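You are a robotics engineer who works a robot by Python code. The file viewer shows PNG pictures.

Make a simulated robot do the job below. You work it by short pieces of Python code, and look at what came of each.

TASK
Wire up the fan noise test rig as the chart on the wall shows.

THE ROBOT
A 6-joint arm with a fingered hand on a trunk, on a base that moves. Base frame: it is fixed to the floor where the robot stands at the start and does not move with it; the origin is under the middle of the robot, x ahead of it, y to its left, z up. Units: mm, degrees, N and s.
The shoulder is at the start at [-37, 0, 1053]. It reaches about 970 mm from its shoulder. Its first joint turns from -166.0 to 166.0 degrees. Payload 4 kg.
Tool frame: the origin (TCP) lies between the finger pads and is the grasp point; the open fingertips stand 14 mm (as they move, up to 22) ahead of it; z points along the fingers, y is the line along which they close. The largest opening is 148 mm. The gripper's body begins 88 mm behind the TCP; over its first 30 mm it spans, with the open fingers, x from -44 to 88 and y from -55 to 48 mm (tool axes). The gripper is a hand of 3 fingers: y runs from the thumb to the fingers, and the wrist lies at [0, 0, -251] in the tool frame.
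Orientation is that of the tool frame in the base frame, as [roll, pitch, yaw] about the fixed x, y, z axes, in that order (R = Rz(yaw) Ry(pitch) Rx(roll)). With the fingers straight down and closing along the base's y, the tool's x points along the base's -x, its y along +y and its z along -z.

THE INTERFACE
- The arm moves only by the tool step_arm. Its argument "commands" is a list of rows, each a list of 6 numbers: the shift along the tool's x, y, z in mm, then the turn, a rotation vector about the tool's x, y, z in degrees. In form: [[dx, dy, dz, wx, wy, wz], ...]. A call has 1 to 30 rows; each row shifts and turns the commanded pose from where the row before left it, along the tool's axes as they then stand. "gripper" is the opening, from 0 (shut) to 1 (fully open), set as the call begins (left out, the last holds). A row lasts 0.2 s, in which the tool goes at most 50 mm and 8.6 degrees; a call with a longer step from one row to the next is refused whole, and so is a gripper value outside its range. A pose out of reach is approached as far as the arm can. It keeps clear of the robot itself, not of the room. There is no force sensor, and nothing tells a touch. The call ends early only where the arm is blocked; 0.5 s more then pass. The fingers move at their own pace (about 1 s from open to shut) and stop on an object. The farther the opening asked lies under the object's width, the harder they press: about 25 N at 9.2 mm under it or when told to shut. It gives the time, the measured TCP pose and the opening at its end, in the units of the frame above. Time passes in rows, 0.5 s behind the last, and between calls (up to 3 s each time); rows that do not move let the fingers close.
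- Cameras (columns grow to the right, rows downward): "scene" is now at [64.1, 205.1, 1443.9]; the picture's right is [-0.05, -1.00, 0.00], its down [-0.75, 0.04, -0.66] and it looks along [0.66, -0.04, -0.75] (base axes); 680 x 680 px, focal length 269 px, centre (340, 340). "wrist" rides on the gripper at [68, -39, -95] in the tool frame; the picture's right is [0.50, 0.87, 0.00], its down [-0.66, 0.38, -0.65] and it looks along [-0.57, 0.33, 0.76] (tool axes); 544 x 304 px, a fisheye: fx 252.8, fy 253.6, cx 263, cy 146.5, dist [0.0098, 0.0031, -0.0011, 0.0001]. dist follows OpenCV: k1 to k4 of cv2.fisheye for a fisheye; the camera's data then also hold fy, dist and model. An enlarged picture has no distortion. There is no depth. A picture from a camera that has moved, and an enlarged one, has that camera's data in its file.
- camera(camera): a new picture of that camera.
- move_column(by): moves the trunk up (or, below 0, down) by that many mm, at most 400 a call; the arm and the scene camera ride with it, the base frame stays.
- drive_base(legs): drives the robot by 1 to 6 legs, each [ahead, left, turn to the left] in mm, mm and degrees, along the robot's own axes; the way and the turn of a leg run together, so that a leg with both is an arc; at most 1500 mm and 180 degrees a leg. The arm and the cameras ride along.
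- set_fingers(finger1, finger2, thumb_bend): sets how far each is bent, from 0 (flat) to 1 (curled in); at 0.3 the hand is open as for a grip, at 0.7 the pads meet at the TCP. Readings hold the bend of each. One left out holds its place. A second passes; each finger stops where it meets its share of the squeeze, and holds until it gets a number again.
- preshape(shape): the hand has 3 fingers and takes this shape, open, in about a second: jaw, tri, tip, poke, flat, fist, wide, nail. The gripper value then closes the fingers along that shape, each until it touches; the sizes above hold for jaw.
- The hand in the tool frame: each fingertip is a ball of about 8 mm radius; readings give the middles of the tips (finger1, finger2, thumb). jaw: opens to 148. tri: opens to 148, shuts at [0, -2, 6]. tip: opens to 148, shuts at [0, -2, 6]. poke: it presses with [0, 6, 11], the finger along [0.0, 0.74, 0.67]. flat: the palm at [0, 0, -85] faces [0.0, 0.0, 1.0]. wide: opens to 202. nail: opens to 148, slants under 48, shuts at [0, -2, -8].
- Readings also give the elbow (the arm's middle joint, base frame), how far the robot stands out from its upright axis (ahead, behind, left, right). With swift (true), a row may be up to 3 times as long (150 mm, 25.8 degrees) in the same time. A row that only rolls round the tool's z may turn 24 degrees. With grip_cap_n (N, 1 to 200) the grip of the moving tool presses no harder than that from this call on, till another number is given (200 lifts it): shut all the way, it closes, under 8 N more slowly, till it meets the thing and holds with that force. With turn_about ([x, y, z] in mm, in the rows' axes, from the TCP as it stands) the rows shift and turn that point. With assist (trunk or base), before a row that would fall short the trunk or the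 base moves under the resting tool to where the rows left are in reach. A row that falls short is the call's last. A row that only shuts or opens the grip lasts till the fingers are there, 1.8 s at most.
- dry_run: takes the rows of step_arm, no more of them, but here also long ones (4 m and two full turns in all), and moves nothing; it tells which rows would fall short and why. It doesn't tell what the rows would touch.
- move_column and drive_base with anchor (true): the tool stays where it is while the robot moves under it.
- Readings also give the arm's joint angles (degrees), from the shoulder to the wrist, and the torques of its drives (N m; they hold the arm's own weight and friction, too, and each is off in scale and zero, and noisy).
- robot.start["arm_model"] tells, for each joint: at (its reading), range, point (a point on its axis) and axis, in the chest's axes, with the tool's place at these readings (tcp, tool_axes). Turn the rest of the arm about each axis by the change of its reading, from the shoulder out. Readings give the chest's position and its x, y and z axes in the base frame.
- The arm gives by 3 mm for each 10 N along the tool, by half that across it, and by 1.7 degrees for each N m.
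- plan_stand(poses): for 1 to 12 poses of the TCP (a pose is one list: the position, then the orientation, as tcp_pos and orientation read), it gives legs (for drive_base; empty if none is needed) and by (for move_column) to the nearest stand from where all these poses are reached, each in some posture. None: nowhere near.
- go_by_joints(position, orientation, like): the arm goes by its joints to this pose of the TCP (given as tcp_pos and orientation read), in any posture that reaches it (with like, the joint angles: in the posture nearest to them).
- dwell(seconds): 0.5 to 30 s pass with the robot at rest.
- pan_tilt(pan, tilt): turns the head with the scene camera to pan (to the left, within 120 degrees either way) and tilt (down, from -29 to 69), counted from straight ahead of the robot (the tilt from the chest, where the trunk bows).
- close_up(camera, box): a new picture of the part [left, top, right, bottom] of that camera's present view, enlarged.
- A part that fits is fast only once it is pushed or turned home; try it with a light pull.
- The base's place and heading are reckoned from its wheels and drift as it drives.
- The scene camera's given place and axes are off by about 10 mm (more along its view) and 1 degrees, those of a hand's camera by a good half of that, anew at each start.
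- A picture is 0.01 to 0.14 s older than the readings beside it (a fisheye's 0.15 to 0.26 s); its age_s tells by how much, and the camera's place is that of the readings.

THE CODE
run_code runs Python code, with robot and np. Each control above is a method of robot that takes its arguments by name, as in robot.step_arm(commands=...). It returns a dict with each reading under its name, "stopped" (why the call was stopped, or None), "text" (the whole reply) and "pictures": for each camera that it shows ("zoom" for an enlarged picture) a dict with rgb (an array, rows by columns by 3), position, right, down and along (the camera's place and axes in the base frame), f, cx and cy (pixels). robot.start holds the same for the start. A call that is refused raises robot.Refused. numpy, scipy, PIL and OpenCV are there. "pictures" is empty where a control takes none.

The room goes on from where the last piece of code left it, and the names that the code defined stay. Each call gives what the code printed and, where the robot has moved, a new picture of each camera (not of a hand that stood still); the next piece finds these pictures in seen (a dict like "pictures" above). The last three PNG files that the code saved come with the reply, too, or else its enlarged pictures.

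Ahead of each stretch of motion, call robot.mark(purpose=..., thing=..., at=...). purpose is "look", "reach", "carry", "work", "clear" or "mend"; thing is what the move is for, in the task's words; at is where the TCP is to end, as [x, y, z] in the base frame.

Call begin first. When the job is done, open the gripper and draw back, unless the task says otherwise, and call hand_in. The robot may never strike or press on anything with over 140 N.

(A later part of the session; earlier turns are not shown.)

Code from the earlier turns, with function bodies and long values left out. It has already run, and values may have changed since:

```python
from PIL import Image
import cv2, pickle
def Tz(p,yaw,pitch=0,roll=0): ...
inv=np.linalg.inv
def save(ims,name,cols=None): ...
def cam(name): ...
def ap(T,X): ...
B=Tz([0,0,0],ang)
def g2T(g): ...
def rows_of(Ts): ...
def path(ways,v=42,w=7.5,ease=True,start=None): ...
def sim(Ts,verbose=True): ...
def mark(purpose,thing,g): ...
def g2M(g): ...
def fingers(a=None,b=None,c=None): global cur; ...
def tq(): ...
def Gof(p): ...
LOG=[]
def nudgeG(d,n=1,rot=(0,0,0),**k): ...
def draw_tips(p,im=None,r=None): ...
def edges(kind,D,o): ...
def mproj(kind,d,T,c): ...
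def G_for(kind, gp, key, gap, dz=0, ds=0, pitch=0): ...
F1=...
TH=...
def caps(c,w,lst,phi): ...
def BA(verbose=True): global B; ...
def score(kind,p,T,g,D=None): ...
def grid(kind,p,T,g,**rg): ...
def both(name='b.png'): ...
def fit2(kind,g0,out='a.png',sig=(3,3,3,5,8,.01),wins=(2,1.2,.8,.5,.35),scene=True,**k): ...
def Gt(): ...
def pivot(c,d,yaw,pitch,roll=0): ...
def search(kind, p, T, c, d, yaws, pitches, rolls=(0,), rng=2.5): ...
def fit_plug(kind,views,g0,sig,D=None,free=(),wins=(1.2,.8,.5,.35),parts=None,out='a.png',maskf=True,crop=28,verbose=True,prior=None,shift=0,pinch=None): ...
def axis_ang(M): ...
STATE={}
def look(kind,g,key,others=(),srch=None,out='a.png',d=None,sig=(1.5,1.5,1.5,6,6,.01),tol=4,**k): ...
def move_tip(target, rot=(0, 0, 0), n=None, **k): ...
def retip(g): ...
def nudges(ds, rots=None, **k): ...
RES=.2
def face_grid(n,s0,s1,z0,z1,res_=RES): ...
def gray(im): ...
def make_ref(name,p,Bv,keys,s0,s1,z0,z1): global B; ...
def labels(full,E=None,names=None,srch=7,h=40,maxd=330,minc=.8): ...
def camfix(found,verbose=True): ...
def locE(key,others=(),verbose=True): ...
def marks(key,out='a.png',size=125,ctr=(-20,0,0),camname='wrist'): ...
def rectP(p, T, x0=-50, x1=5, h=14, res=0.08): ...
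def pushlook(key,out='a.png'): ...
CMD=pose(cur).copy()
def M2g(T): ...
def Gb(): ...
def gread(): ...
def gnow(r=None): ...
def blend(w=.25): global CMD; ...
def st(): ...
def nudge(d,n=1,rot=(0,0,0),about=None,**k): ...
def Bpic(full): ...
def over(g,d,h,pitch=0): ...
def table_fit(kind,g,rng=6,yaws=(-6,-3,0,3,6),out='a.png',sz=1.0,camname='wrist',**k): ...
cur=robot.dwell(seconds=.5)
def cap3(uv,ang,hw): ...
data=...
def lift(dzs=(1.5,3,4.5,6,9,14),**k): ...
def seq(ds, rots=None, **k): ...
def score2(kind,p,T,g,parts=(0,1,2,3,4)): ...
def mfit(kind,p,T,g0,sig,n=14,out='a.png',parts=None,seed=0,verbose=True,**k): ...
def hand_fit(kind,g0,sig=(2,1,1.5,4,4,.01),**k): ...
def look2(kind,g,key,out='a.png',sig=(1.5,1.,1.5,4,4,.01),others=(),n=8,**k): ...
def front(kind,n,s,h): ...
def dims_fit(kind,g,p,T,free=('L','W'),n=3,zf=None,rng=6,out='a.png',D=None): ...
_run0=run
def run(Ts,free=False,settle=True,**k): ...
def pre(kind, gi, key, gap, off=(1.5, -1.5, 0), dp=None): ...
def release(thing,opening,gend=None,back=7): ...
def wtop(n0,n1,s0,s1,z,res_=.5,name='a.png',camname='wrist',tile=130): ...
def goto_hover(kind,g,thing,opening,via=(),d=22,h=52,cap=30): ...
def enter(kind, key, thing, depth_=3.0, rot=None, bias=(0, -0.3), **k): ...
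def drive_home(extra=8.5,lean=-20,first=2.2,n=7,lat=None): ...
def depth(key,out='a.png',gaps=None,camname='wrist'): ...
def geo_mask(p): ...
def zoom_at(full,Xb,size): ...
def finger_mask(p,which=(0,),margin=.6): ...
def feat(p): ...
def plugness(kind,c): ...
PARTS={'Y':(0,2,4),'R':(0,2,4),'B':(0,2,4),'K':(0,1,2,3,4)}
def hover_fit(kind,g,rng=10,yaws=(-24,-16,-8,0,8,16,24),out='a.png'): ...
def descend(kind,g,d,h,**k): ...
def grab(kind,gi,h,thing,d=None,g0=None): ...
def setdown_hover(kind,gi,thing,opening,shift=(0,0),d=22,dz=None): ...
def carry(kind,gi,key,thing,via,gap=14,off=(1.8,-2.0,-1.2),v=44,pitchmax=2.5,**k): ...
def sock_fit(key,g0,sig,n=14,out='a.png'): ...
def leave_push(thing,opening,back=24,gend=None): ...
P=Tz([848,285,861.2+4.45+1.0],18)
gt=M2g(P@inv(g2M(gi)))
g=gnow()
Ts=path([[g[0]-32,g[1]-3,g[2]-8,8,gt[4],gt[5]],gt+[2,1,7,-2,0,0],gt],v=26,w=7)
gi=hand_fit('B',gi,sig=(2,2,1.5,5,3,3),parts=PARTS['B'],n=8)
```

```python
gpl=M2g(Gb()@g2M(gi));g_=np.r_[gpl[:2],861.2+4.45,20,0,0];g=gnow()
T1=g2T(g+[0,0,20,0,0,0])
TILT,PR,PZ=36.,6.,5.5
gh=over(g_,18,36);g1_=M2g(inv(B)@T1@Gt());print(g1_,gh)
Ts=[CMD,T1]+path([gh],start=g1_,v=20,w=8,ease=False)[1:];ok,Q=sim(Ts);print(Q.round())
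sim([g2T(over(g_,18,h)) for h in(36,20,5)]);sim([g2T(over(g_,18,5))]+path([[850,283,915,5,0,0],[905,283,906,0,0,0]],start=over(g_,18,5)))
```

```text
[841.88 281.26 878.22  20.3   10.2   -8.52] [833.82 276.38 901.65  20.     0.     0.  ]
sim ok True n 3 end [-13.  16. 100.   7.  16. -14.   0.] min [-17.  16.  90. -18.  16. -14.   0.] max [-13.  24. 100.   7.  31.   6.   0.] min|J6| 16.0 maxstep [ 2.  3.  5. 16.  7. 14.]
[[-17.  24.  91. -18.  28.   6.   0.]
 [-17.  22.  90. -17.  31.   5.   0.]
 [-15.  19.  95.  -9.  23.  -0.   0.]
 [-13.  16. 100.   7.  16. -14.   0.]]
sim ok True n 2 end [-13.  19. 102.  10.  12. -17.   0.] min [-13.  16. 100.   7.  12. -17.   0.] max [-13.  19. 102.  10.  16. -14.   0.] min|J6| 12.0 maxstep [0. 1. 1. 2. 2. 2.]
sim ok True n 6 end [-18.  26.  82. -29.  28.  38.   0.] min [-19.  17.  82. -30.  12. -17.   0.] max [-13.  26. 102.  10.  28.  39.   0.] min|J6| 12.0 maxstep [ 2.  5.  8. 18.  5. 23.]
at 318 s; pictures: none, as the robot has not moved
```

```python
mark('mend','blue USB plug',over(g_,18,5))
run(Ts,gripper=.155,free=True,settle=False,grip_cap_n=30)
fingers(.61,1.0,.61);blend(.3);gp=hover_fit('B',g_,rng=12)
f=cam('wrist');Image.fromarray(f['rgb']).resize((1088,608)).save('b.png')
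```

```text
t 319.1 G [833.4 276.3 901.4  20.    0.    0. ] read-cmd [-1.1 -0.2 -0.8 -0.1  0.2 -0. ] q [-13  16 100   6  17 -13] tips [[20.3, 11.6, -9.5], [-18.6, 10.1, -7.9], [0.4, -8.5, -13.0]] [0.67, 0.68, 0.95]
t 320.4 G [833.4 276.3 901.4  20.    0.    0. ] read-cmd [-1.  -0.1 -0.8 -0.1  0.2 -0. ] q [-13  16 100   6  17 -13] tips [[20.6, 11.5, 3.1], [-19.2, 12.2, 3.5], [-0.1, 28.4, -39.7]] [0.63, 0.63, 1.0]
tips in G [[3.0, 20.6, 5.2], [3.8, -19.2, 5.3], [-8.4, -0.1, 49.7]]
B g [847.54 291.75 865.46  19.64   0.     0.  ] score 6.81 sd [0.22 0.04 0.15 0.1  0.02 0.02]
table by vision 861.0
at 320 s; pictures: scene, wrist, a.png, b.png
```

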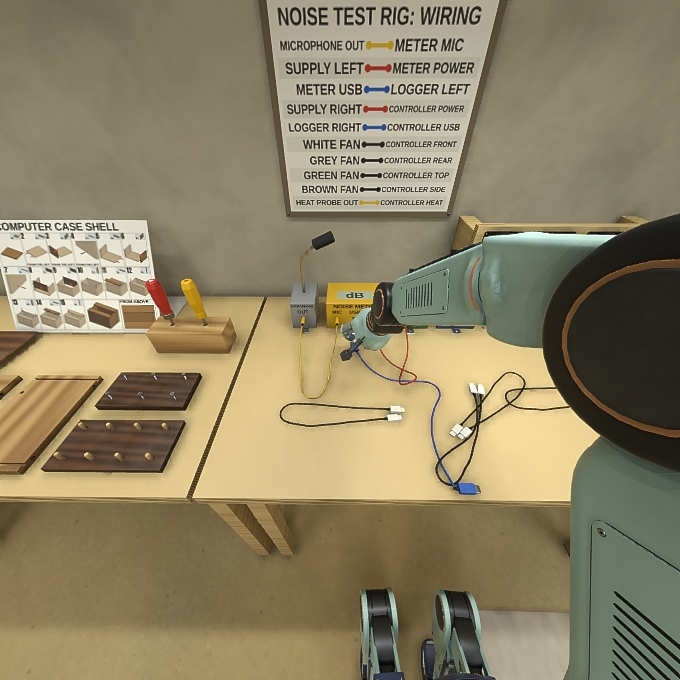

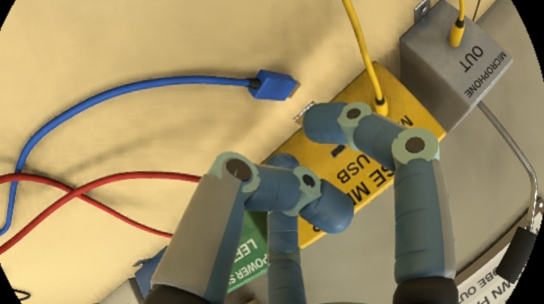

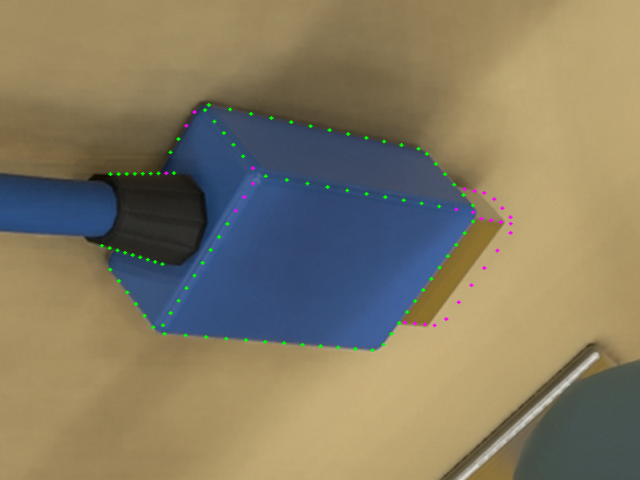

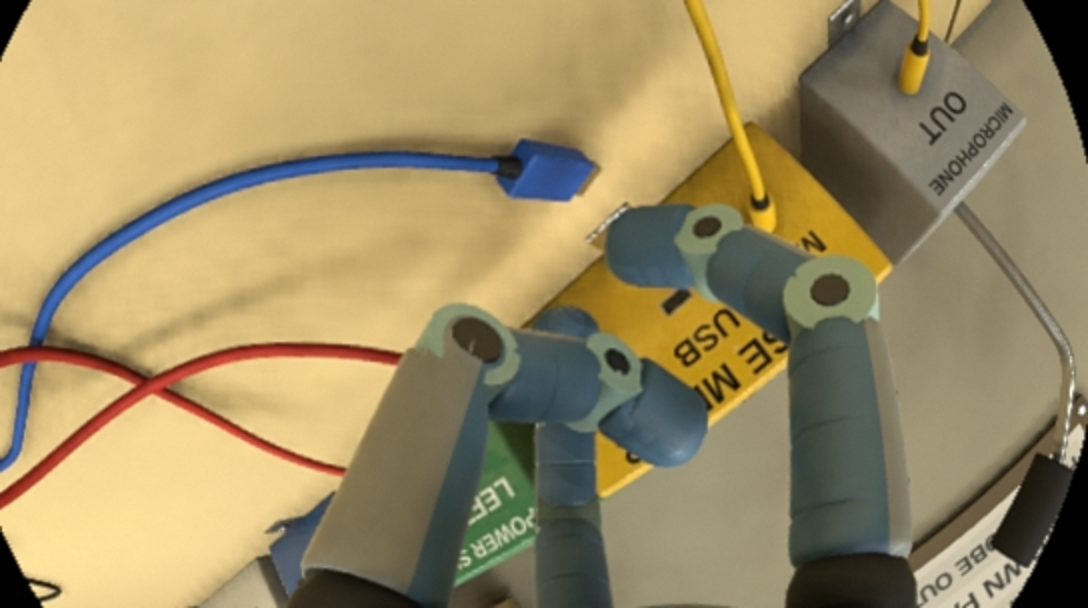

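```python
gi=descend('B',gp,20,5.5,v=12);print(ap(inv(Gt()),np.array(cur['fingertips'])).round(1).tolist())
f=cam('wrist');save([zoom_at(f,ap(Gof(f),[0,0,0]),110)['rgb']],'b.png')
```

```text
t 321.5 G [828.7 285.  871.   19.6   0.   -0. ] read-cmd [ 1.8 -2.2 -0.3  0.2 -0.1 -0.3] q [-14  18 103   5  12 -12] tips [[22.0, 12.5, 5.6], [-21.0, 12.0, 6.2], [0.3, 28.3, -37.2]] [0.61, 0.61, 1.0]
tq [ -0.79 -18.3   -6.51   0.15  -0.63   0.03]
B g [19.98  0.28 -9.24 -0.06  0.    0.  ] score 5.95 sd [0.26 0.15 0.14 0.17 0.02 0.02]
[[5.3, 22.0, 3.7], [5.3, -21.0, 3.0], [-7.1, 0.3, 47.7]]
at 322 s; pictures: scene, wrist, a.png, b.png
```

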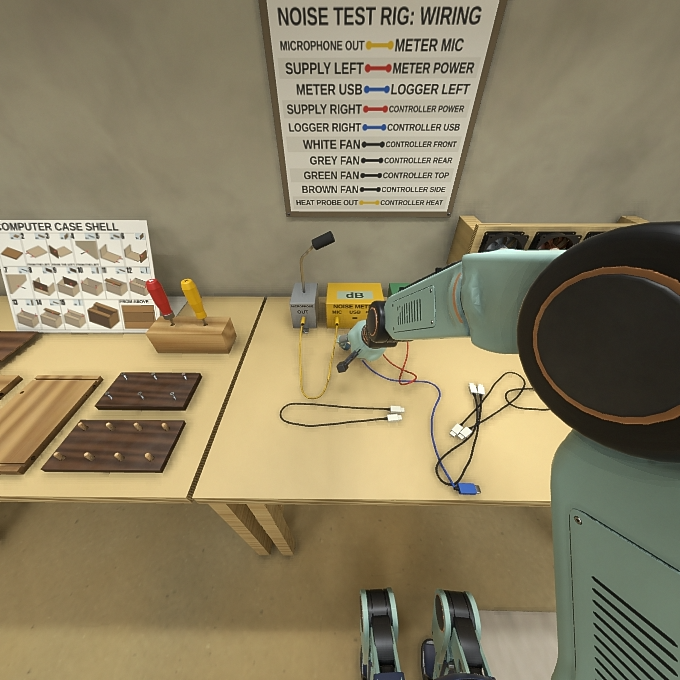

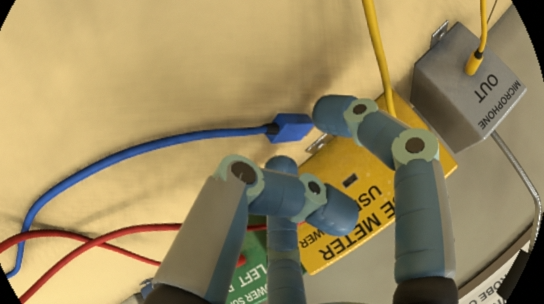

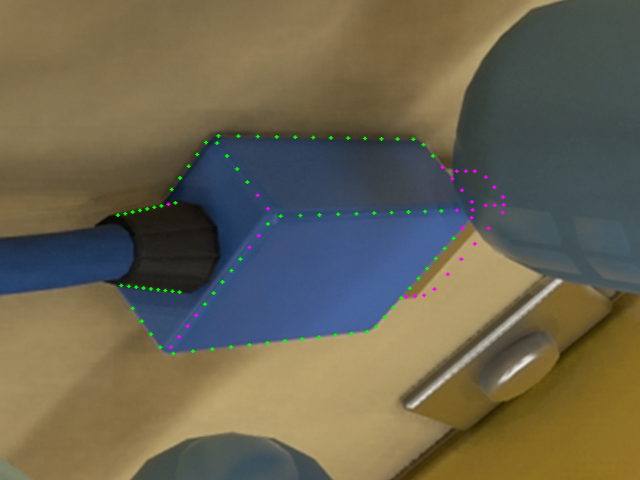

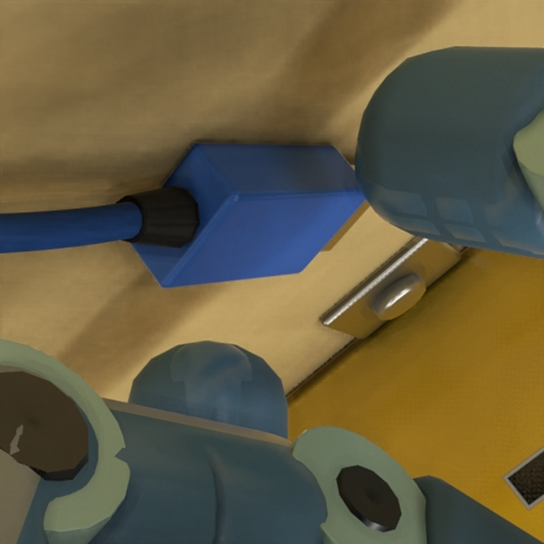

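```python
print(cur['text']);f=cam('wrist');print({k:v for k,v in f.items() if k not in('rgb',)})
gi=hand_fit('B',[20,1,-7,0,0,0],sig=(2,2,2.5,1.5,.01,.01),n=6,parts=PARTS['B'])
print(M2g(inv(B)@Gof(f)),gread())
```

```text
time: 321.5
tcp_pos: [684.4, 533.6, 871.5]
orientation: [143.9, 0.3, 129.3]
width: 36.8
shape: fingers
bend: [0.61, 0.61, 1.0]
fingertips: [[22.0, 12.5, 5.6], [-21.0, 12.0, 6.2], [0.3, 28.3, -37.2]]
joint angles: [-14.2, 18.5, 0.0, 102.6, 5.3, 11.5, -12.0]
joint torques: [-0.79, -18.3, 0.18, -6.51, 0.15, -0.63, 0.03]
elbow: [339.7, 281.0, 1279.8]
joints allow a turn about the tool's z of: [190.0, -160.0]
trunk travel left (down, up): [-124.0, 192.0]
robot x, y, heading: [179.8, 181.8, 19.0]
stands out: [627.0, 317.0, 335.0, 260.0]
chest position: [119.0, 161.8, 980.9]
chest axes: [[0.924, 0.3225, -0.2056], [-0.3295, 0.9442, 0.0], [0.1941, 0.0678, 0.9786]]
head pan, tilt: [0.0, 42.0]
{'position': array([571.7, 530. , 925.5]), 'right': array([0.23, 0.83, 0.51]), 'down': array([ 0.35, -0.56,  0.75]), 'along': array([ 0.91,  0.01, -0.42]), 'f': 252.8, 'cx': 263.0, 'cy': 146.5, 'fy': 253.6, 'dist': array([ 0.01,  0.  , -0.  ,  0.  ]), 'model': 'fisheye', 'age_s': 0.211, 'cam': 'wrist'}
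B g [19.85  0.3  -9.13 -0.15  0.    0.  ] score 6.24 sd [0.26 0.15 0.14 0.17 0.02 0.02]
[828.72 282.02 871.63  19.61  -0.26  -0.33] [830.54 282.8  870.63  19.85  -0.1   -0.3 ]
at 322 s; pictures: a.png
```

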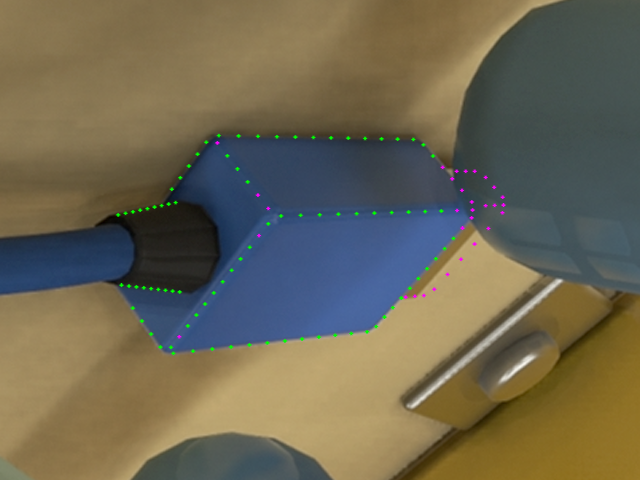

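```python
def run(Ts,free=False,settle=True,**k):
    Ts=list(Ts)
    if settle:
        m=max(np.abs(rows_of(Ts[-2:])[0]));Ts+=[Ts[-1]]*(2 if m>1.2 else 1 if m>.3 else 0)
    return _run0(Ts,free=free,**k)
cur=robot.dwell(seconds=.5);st();tq()
gi=hand_fit('B',[20,1,-6,0,0,0],sig=(2,2,2.5,1.5,.01,.01),n=6,parts=PARTS['B'])
```

```text
t 322.0 G [828.7 285.  871.   19.6   0.   -0. ] read-cmd [ 1.8 -2.1 -0.1  0.2 -0.1 -0.3] q [-14  18 103   5  12 -12] tips [[22.0, 12.5, 5.6], [-21.0, 12.0, 6.2], [0.3, 28.3, -37.2]] [0.61, 0.61, 1.0]
tq [ -0.76 -17.98  -6.93   0.06  -0.57   0.05]
B g [20.51  0.3  -5.98 -0.08  0.    0.  ] score 6.18 sd [0.27 0.17 0.14 0.19 0.02 0.02]
at 322 s; pictures: scene, wrist, a.png
```

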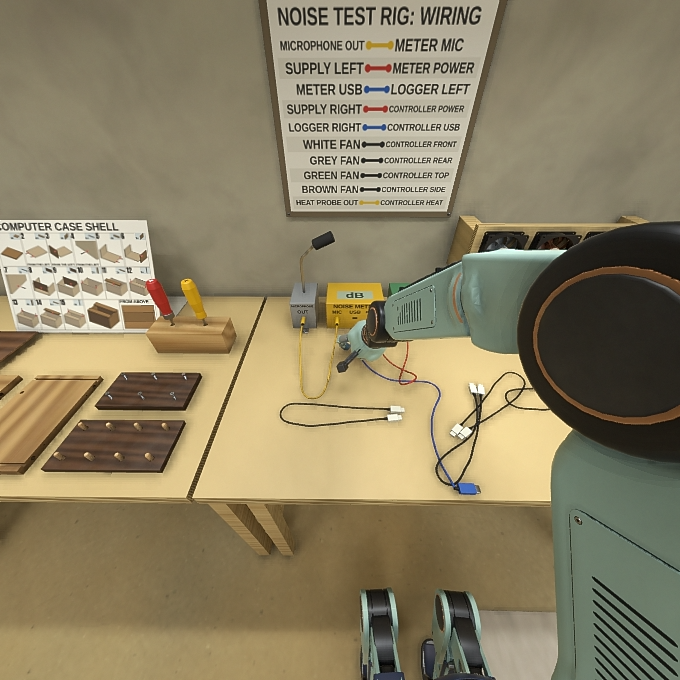

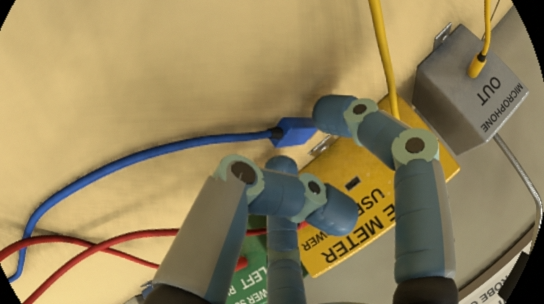

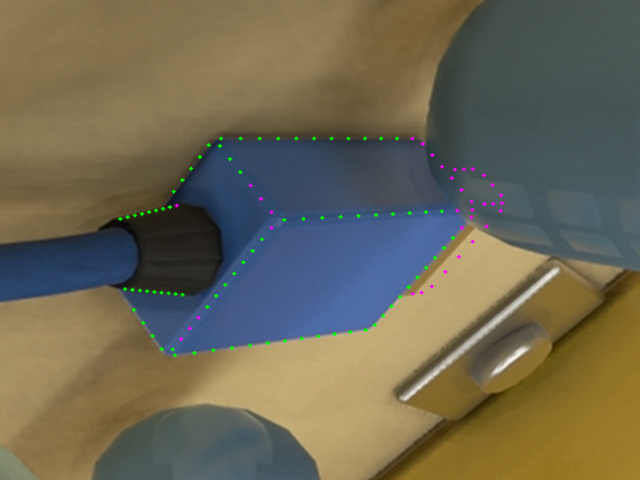

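```python
nudgeG([0,0,-1.6],settle=False);tq()
fingers(.8,None,.8);tq()
g1=hand_fit('B',[18,0,-4.5,0,0,0],sig=(2,1.5,2,8,5,5),parts=PARTS['B'],n=12)
```

```text
t 322.5 G [828.7 285.  869.4  19.6   0.   -0. ] read-cmd [-0.4  0.1  0.3  0.2 -0.1 -0.3] q [-14  19 103   6  11 -12] tips [[22.0, 12.5, 5.6], [-21.0, 12.0, 6.2], [0.3, 28.3, -37.2]] [0.61, 0.61, 1.0]
tq [ -0.66 -17.78  -6.58   0.11  -0.62   0.03]
t 323.7 G [828.7 285.  869.4  19.6   0.   -0. ] read-cmd [ 0.9 -1.2  0.9  0.2 -0.2 -0.2] q [-14  19 103   6  11 -12] tips [[12.4, 3.8, 3.1], [-12.3, 2.8, 1.7], [0.3, 28.3, -37.2]] [0.69, 0.69, 1.0]
tips in G [[-3.2, 12.4, 0.6], [-4.8, -12.3, 1.2], [-7.1, 0.3, 47.7]]
tq [ -0.52 -16.21  -5.29   0.    -0.01   0.08]
B g [16.14 -0.99 -6.19  0.79 -1.28 -4.55] score 4.58 sd [0.53 0.41 0.33 0.52 0.41 0.96]
at 324 s; pictures: scene, wrist, a.png
```

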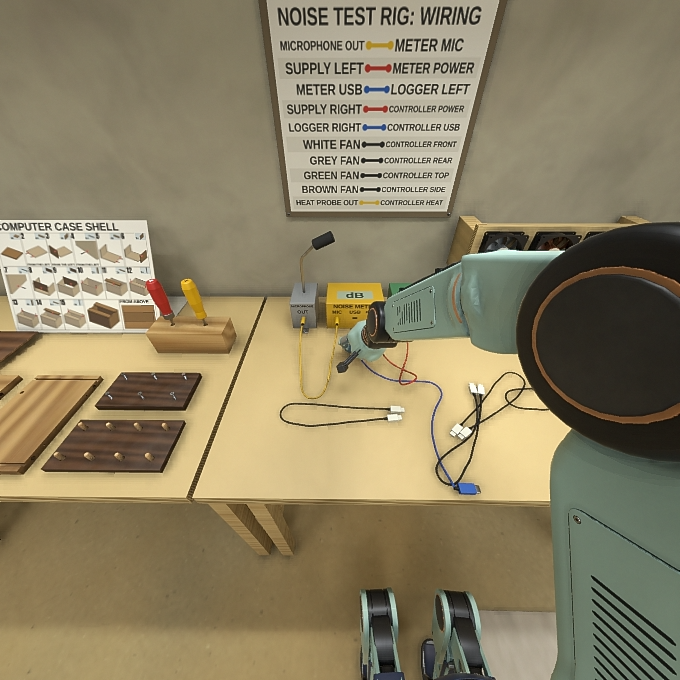

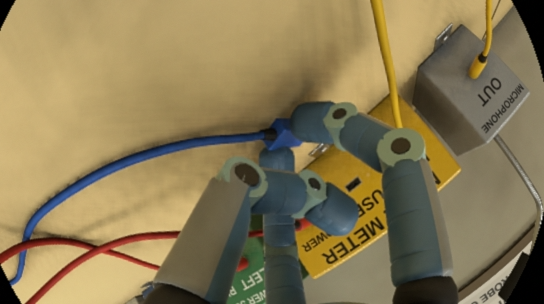

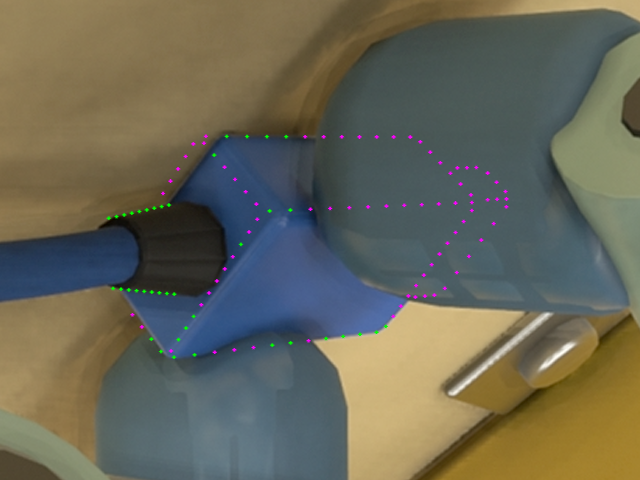

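```python
mark('carry','blue USB plug',gnow()+[0,0,12,0,0,0]);lift((2,5,9,12))
gi=hand_fit('B',[16,0,-5.5,0,0,0],sig=(2,2,2.5,6,8,5),parts=PARTS['B'],n=14)
```

```text
t 325.0 G [828.7 285.  881.4  19.6   0.   -0. ] read-cmd [ 0.7 -1.3 -0.2  0.2 -0.1 -0.2] q [-14  18 102   4  13 -11] tips [[13.3, 3.3, 2.9], [-12.3, 2.8, 1.7], [0.1, 28.5, -40.0]] [0.69, 0.7, 1.0]
tq [ -0.61 -17.57  -7.04   0.12  -0.66   0.02]
[[-3.7, 13.3, 0.5], [-4.8, -12.3, 1.2], [-8.5, 0.1, 50.0]]
B g [ 15.37  -0.14  -5.97   0.53 -10.85  -2.31] score 5.33 sd [0.4  0.34 0.31 0.43 0.46 0.8 ]
at 325 s; pictures: scene, wrist, a.png
```

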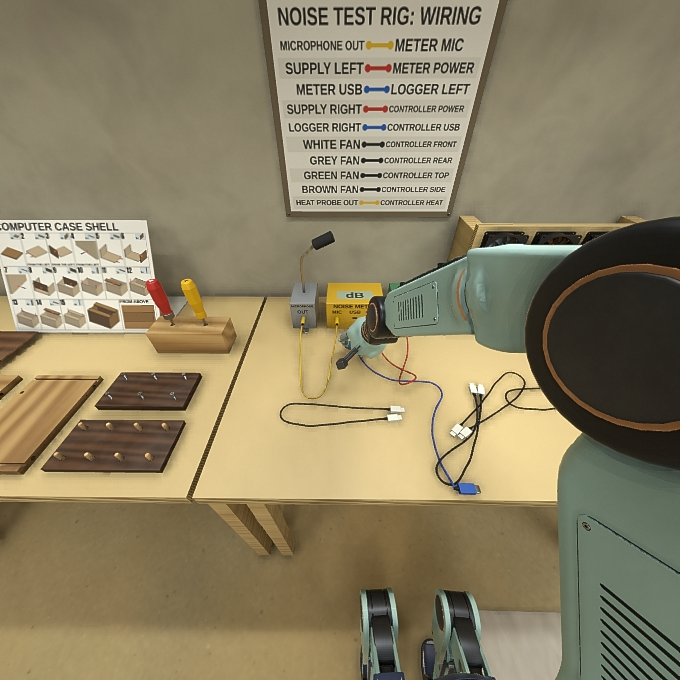

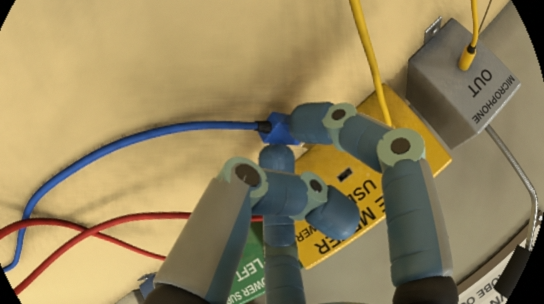

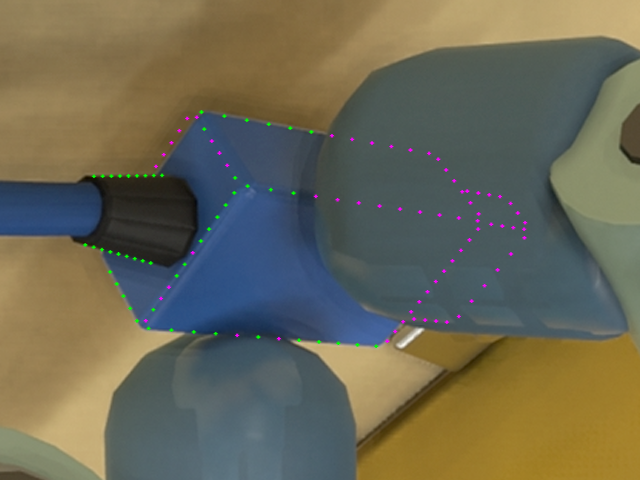

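```python
mark('mend','blue USB plug',gnow()+[0,0,-14,0,0,0]);seq([[0,0,-6],[0,0,-4],[0,0,-1.5]],settle=False);tq()
fingers(.615,None,.615);tq()
gi=hand_fit('B',[17,0,-5,0,0,0],sig=(3,2,2,5,.01,.01),n=10,parts=PARTS['B'])
```

```text
t 325.9 G [828.7 285.  869.9  19.6   0.   -0. ] read-cmd [-0.7  0.   1.3  0.2 -0.3 -0.2] q [-14  18 103   5  11 -12] tips [[13.3, 3.3, 2.9], [-12.3, 4.2, 1.0], [0.1, 28.5, -40.0]] [0.69, 0.7, 1.0]
tq [ -0.91 -14.72  -3.84   0.04   0.3    0.07]
t 327.2 G [828.7 285.  869.9  19.6   0.   -0. ] read-cmd [-0.6 -0.4  0.3  0.2 -0.2 -0.3] q [-14  19 103   5  11 -12] tips [[21.4, 11.7, 5.8], [-21.7, 11.3, 6.2], [-0.2, 28.2, -41.3]] [0.61, 0.61, 1.0]
tips in G [[4.8, 21.4, 3.1], [4.7, -21.7, 2.5], [-9.5, -0.2, 50.9]]
tq [ -0.75 -17.91  -6.71   0.07  -0.58   0.06]
B g [15.13  0.73 -4.52  0.71  0.    0.  ] score 6.58 sd [0.24 0.15 0.12 0.17 0.02 0.02]
at 327 s; pictures: scene, wrist, a.png
```

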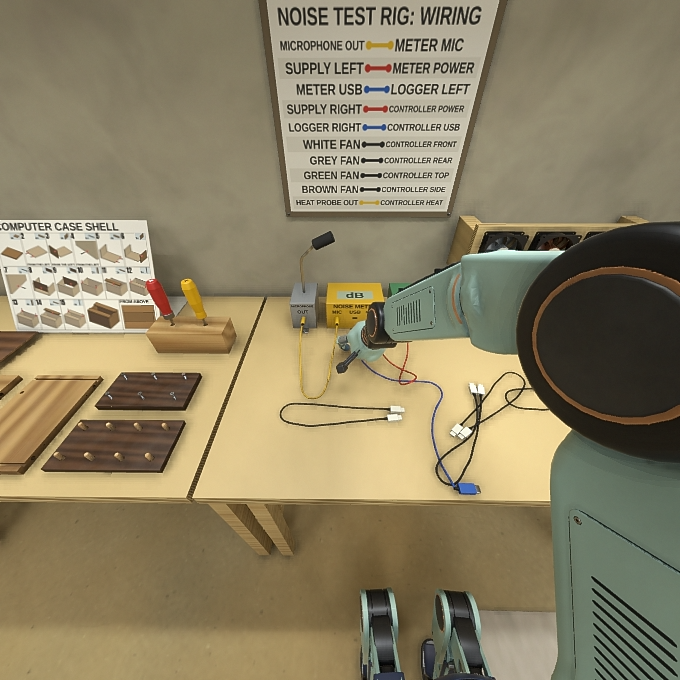

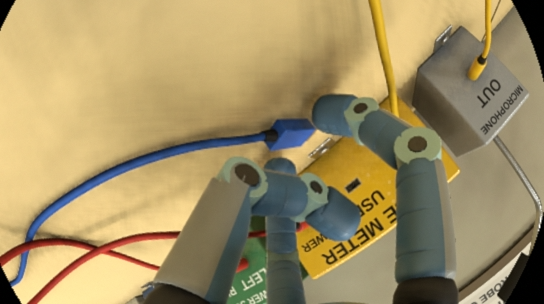

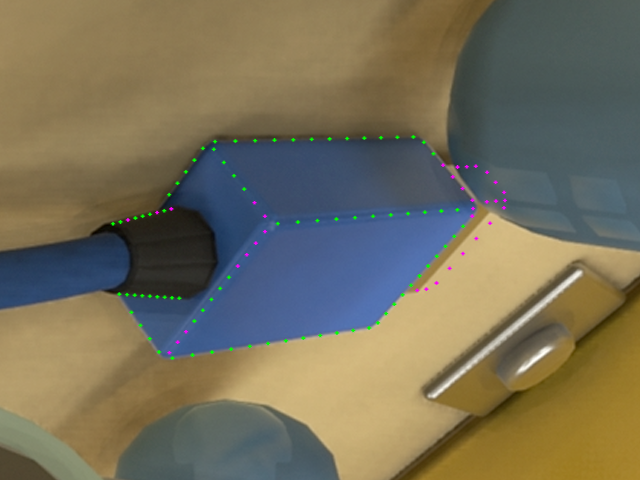

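```python
nudgeG([-4,.6,-2.3]);tq()
gi=hand_fit('B',[19,0,-2.3,0,0,0],sig=(2,2,2,3,.01,.01),n=6,parts=PARTS['B'])
```

```text
t 328.1 G [824.8 284.2 867.5  19.6   0.   -0. ] read-cmd [ 0.8 -0.1 -0.6  0.2 -0.2 -0.3] q [-14  18 104   6  10 -12] tips [[20.6, 12.5, 6.5], [-21.4, 11.8, 5.9], [0.4, 28.5, -37.6]] [0.61, 0.61, 1.0]
tq [ -0.7  -17.5   -6.82   0.09  -0.47   0.02]
B g [18.58  0.62 -1.83  0.7   0.    0.  ] score 6.3 sd [0.29 0.19 0.13 0.21 0.02 0.02]
at 328 s; pictures: scene, wrist, a.png
```

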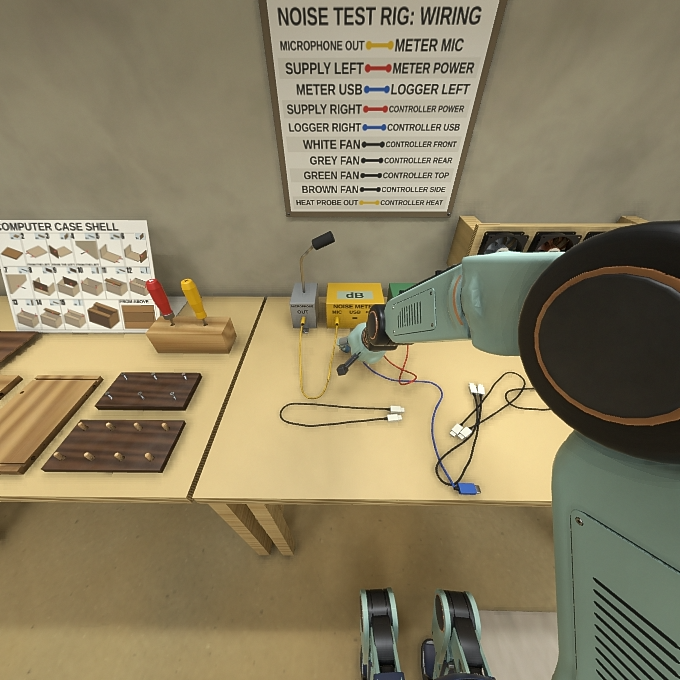

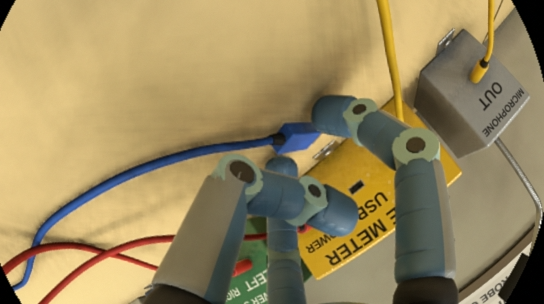

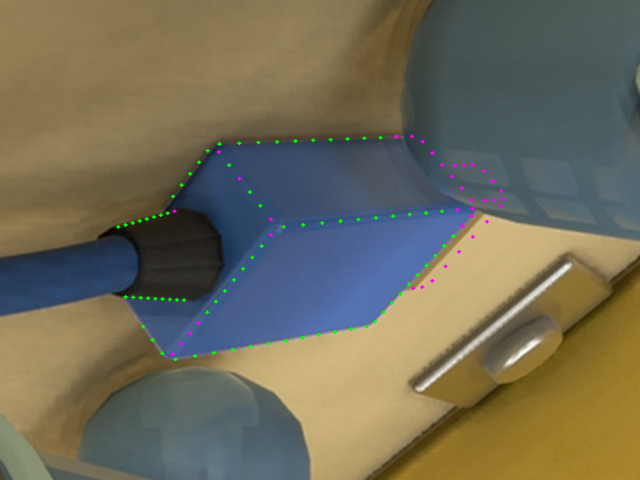

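```python
fingers(.8,None,.8);tq()
mark('carry','blue USB plug',gnow()+[0,0,12,0,0,0]);lift((2,5,9,12))
gi=hand_fit('B',[15,0,-3,0,0,0],sig=(2,2,2.5,6,8,5),parts=PARTS['B'],n=14)
print('tips in plug',ap(inv(g2M(gi)),ap(inv(Gt()),np.array(cur['fingertips'])))[:2].round(1).tolist())
```

```text
t 329.4 G [824.8 284.2 867.5  19.6   0.   -0. ] read-cmd [-0.9 -0.8  2.3  0.2 -0.4 -0.1] q [-14  18 104   6  10 -12] tips [[19.2, 9.8, 8.4], [-6.9, 0.2, -0.3], [0.4, 28.5, -37.6]] [0.62, 0.73, 1.0]
tips in G [[4.8, 19.2, -0.1], [-8.1, -6.9, 1.3], [-7.1, 0.4, 48.1]]
tq [ -1.28 -14.97  -4.51  -0.01   0.08   0.08]
t 330.7 G [824.8 284.2 879.5  19.6   0.   -0. ] read-cmd [ 0.2 -0.4 -0.3  0.2 -0.2 -0.2] q [-14  17 103   4  12 -11] tips [[20.0, 8.0, 7.0], [-7.0, 2.3, 0.7], [0.3, 27.7, -40.1]] [0.62, 0.72, 1.0]
tq [ -0.74 -17.22  -6.77   0.14  -0.6    0.03]
[[2.5, 20.0, -0.0], [-5.8, -7.0, 1.7], [-9.2, 0.3, 49.6]]
B g [14.7   4.61 -4.91 -6.02 -1.28 -4.77] score 5.34 sd [0.51 0.34 0.23 0.25 0.27 0.56]
tips in plug [[-13.6, 13.6, 6.3], [-19.0, -14.2, 5.9]]
at 331 s; pictures: scene, wrist, a.png
```

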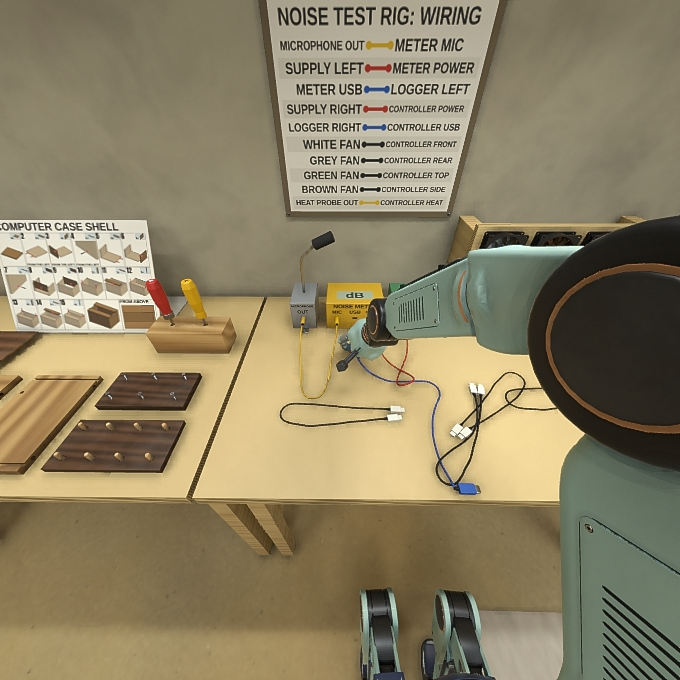

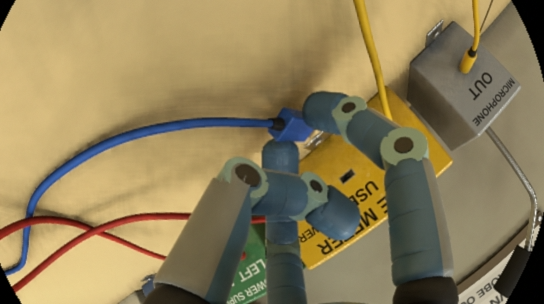

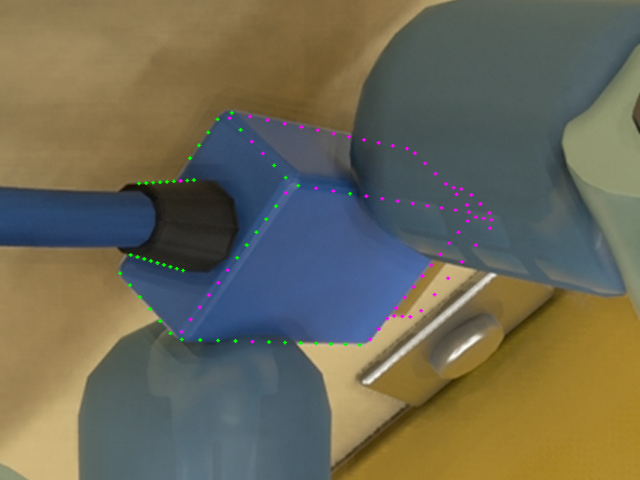

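```python
gi=carry('B',gi,'mU','blue USB plug',[],v=22,gap=11,off=(.8,-2.6,-.8))
print('tips in plug',ap(inv(g2M(gi)),ap(inv(Gt()),np.array(cur['fingertips'])))[:2].round(1).tolist())
```

```text
sim ok True n 5 end [-15.  23.  88.  -8.  22.  15.   0.] min [-16.  16.  88. -11.  13. -11.   0.] max [-14.  23. 103.   4.  22.  18.   0.] min|J6| 13.0 maxstep [ 1.  3.  5.  8.  4. 15.]
t 332.2 G [885.  278.9 906.6   6.1   0.8   4.9] read-cmd [ 0.3 -0.7  0.7 -0.1 -0.1 -0.1] q [-14  23  88  -8  22  15] tips [[19.2, 7.1, 6.9], [-7.0, 2.3, 0.7], [0.3, 27.7, -40.1]] [0.62, 0.72, 1.0]
tq [ -1.05 -20.08  -7.23  -0.06  -0.71   0.11]
camfix [] + 21 [ 4.    0.84 -0.9   0.07  0.04 -0.29] sd [0.25 0.23 0.5 ] res [ 0.5 32.1] out 2
B g [15.14  4.82 -4.86 -4.11 -2.93 -5.61] score 5.59 sd [0.51 0.34 0.24 0.26 0.28 0.62]
tip-socket [-10.55   0.03   1.77] plug ypr [ 1.3 -1.8 -1. ] G [-33.1  -6.8   6.2] vis-cmd [ 1.9 -2.7  0.4] pinch in plug [-16.9  -0.6   6.3]
tips in plug [[-14.2, 12.8, 6.4], [-19.7, -14.0, 6.2]]
at 332 s; pictures: scene, wrist, a.png
```

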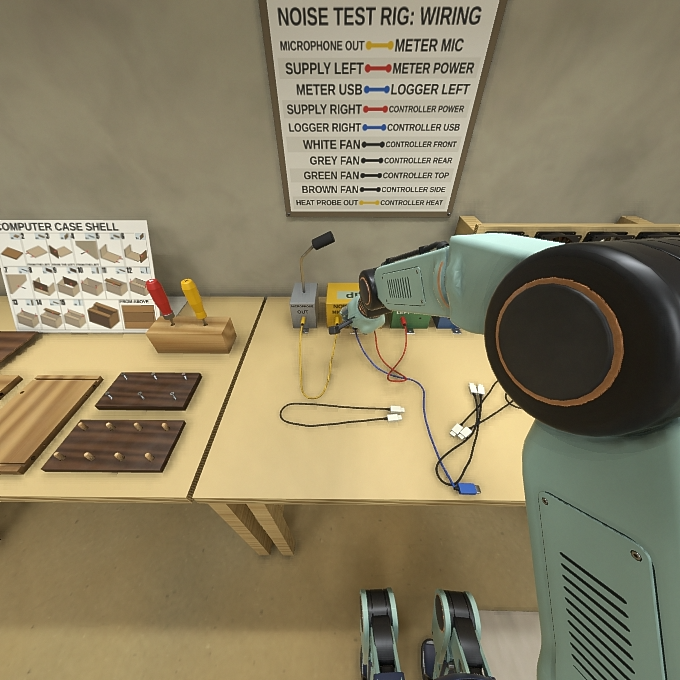

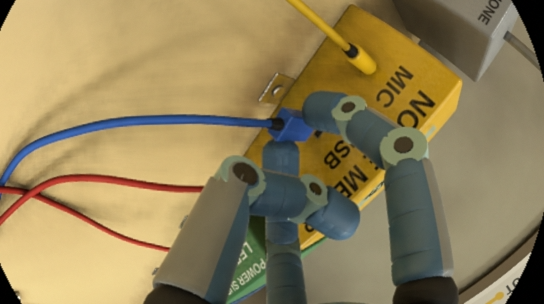

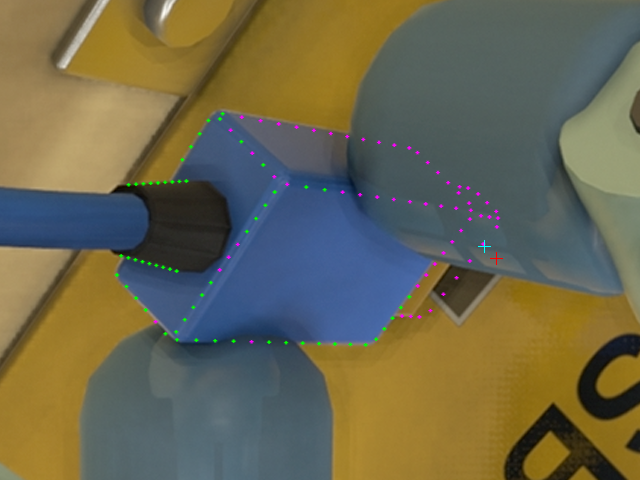

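```python
gi=enter('B','mU','blue USB plug',depth_=4.,bias=(0,0))
print('tips in plug',ap(inv(g2M(gi)),ap(inv(Gt()),np.array(cur['fingertips'])))[:2].round(1).tolist())
```

```text
t 333.9 G [899.4 279.3 904.7   4.8   0.7   5.8] read-cmd [-1.  -0.3 -1.   0.4  0.   0.1] q [-14  25  85  -6  23  15] tips [[20.1, 5.1, 7.9], [-7.0, 2.3, 0.7], [0.3, 27.7, -40.1]] [0.63, 0.72, 1.0]
tq [ -0.7  -20.26  -8.24  -0.07  -1.11   0.07]
camfix [] + 16 [ 3.1   0.39  0.31 -0.11 -0.02 -0.29] sd [0.35 0.26 0.46] res [0.6 1.4] out 0
B g [13.64  4.69 -4.84 -2.85 -9.09 -7.56] score 5.61 sd [0.43 0.29 0.19 0.23 0.28 0.64]
tip-socket [ 1.96  0.06 -0.41] plug ypr [ 1.  -8.  -1.8] G [-19.2  -6.3   3. ] vis-cmd [ 1.4 -2.6 -0.9] pinch in plug [-15.4   0.1   7.1]
tips in plug [[-13.2, 14.0, 6.4], [-17.6, -13.8, 7.7]]
at 334 s; pictures: scene, wrist, a.png
```

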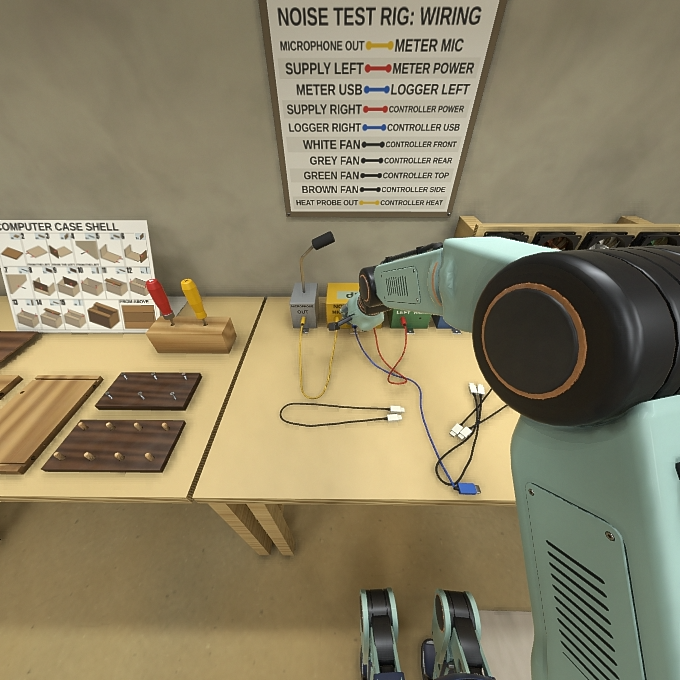

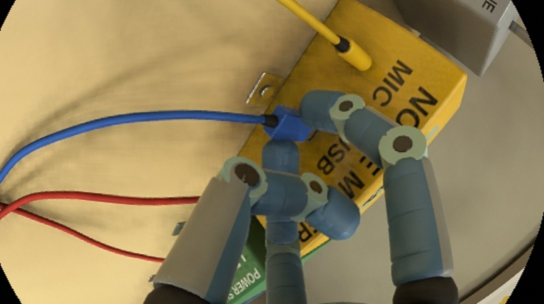

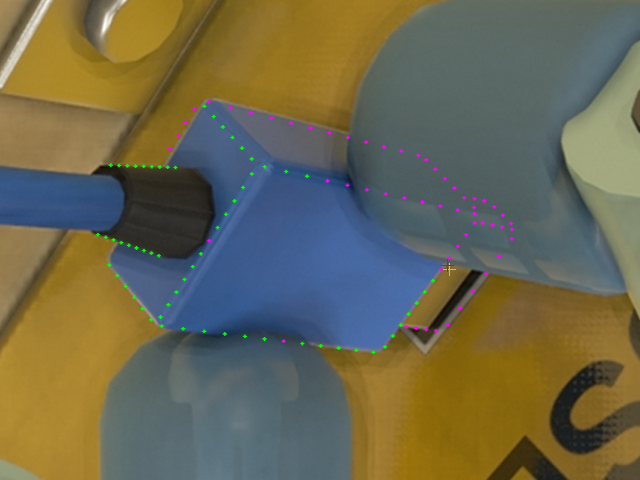

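```python
def tipsp(g):return ap(inv(g2M(g)),ap(inv(Gt()),np.array(cur['fingertips'])))[:2].round(1).tolist()
seq([[1.5,0,2.5],[2,0,1.5],[2,0,1.2]]);tq()
gi=look2('B',STATE['g']+[-2,0,-1,0,6,0],'mU',sig=(2,1,1.5,2.5,5,2),n=10,parts=(0,2,4));print(tipsp(gi))
```

```text
t 335.4 G [904.9 279.3 909.9   4.8   0.7   5.8] read-cmd [ 0.1 -1.4  0.1  0.4  0.   0.1] q [-14  25  83  -6  25  14] tips [[12.0, 3.9, 5.6], [-1.0, 3.5, -2.4], [0.2, 28.5, -39.0]] [0.68, 0.74, 1.0]
tq [ -0.76 -20.98  -7.35   0.    -0.64   0.1 ]
camfix [] + 10 [ 3.17 -0.81  0.64  0.03 -0.03 -0.13] sd [0.45 0.39 0.46] res [0.5 0.8] out 0
B g [12.76  5.43 -6.6  -2.64 -2.7  -7.43] score 2.66 sd [2.02 1.02 1.32 2.03 2.48 2.31]
tip-socket [6.48 0.58 2.85] plug ypr [ 2.  -1.8 -1.8] G [-13.7  -6.8   8.8] vis-cmd [ 1.4 -3.1 -0.3] pinch in plug [-16.5  -1.9   9. ]
[[-14.4, 5.1, 6.7], [-18.5, -8.9, 11.4]]
at 335 s; pictures: scene, wrist, a.png
```

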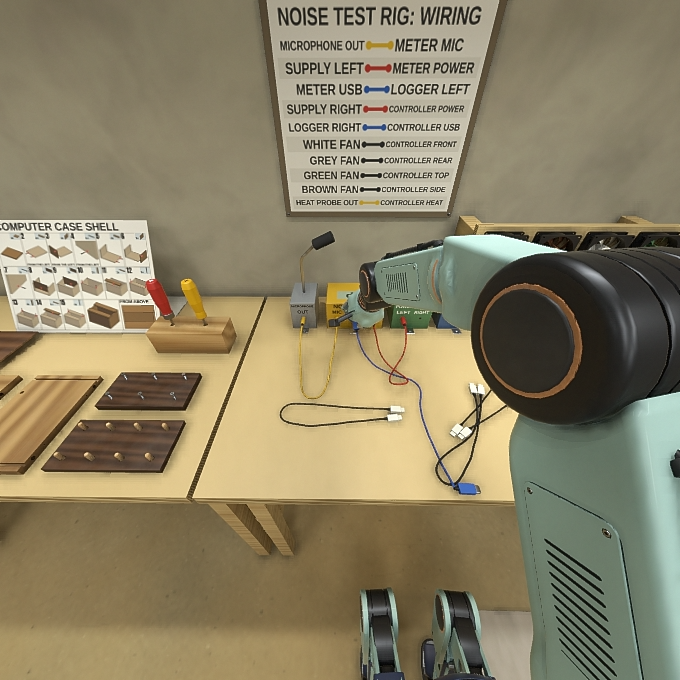

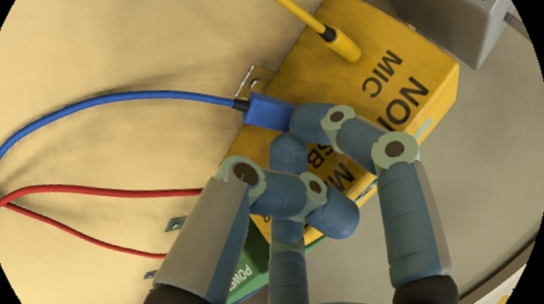

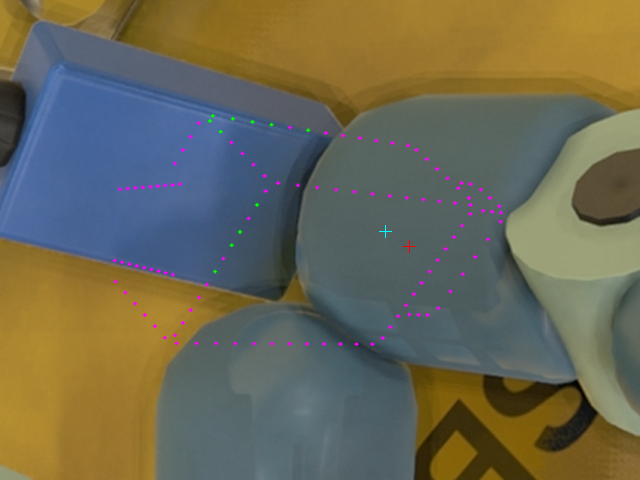

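```python
gs=sock_fit('mU',[-7,0,-4,0,-30,0],(2.5,1.5,3,5,12,4),n=20)
f=cam('scene');p=zoom_at(f,ap(B,[900,283,890]),113);f=cam('wrist');save([p['rgb'],cv2.resize(zoom_at(f,ap(Gof(f),[0,5,-15]),120)['rgb'],(680,680))],'b.png')
```

```text
camfix [] + 10 [ 3.17 -0.81  0.64  0.03 -0.03 -0.13] sd [0.45 0.39 0.46] res [0.5 0.8] out 0
B g [ -8.89  -0.18  -2.76   9.35 -26.81  -2.44] score 6.72 sd [0.34 0.22 0.36 0.42 0.63 0.68]
pin end [-0.7  1.2  1.4] tips [[-16.4, 5.1, 8.7], [-20.2, -8.9, 13.6]] in plug [[-0.7, 5.8, 13.4], [-3.8, -7.6, 20.0]]
at 335 s; pictures: a.png, b.png
```

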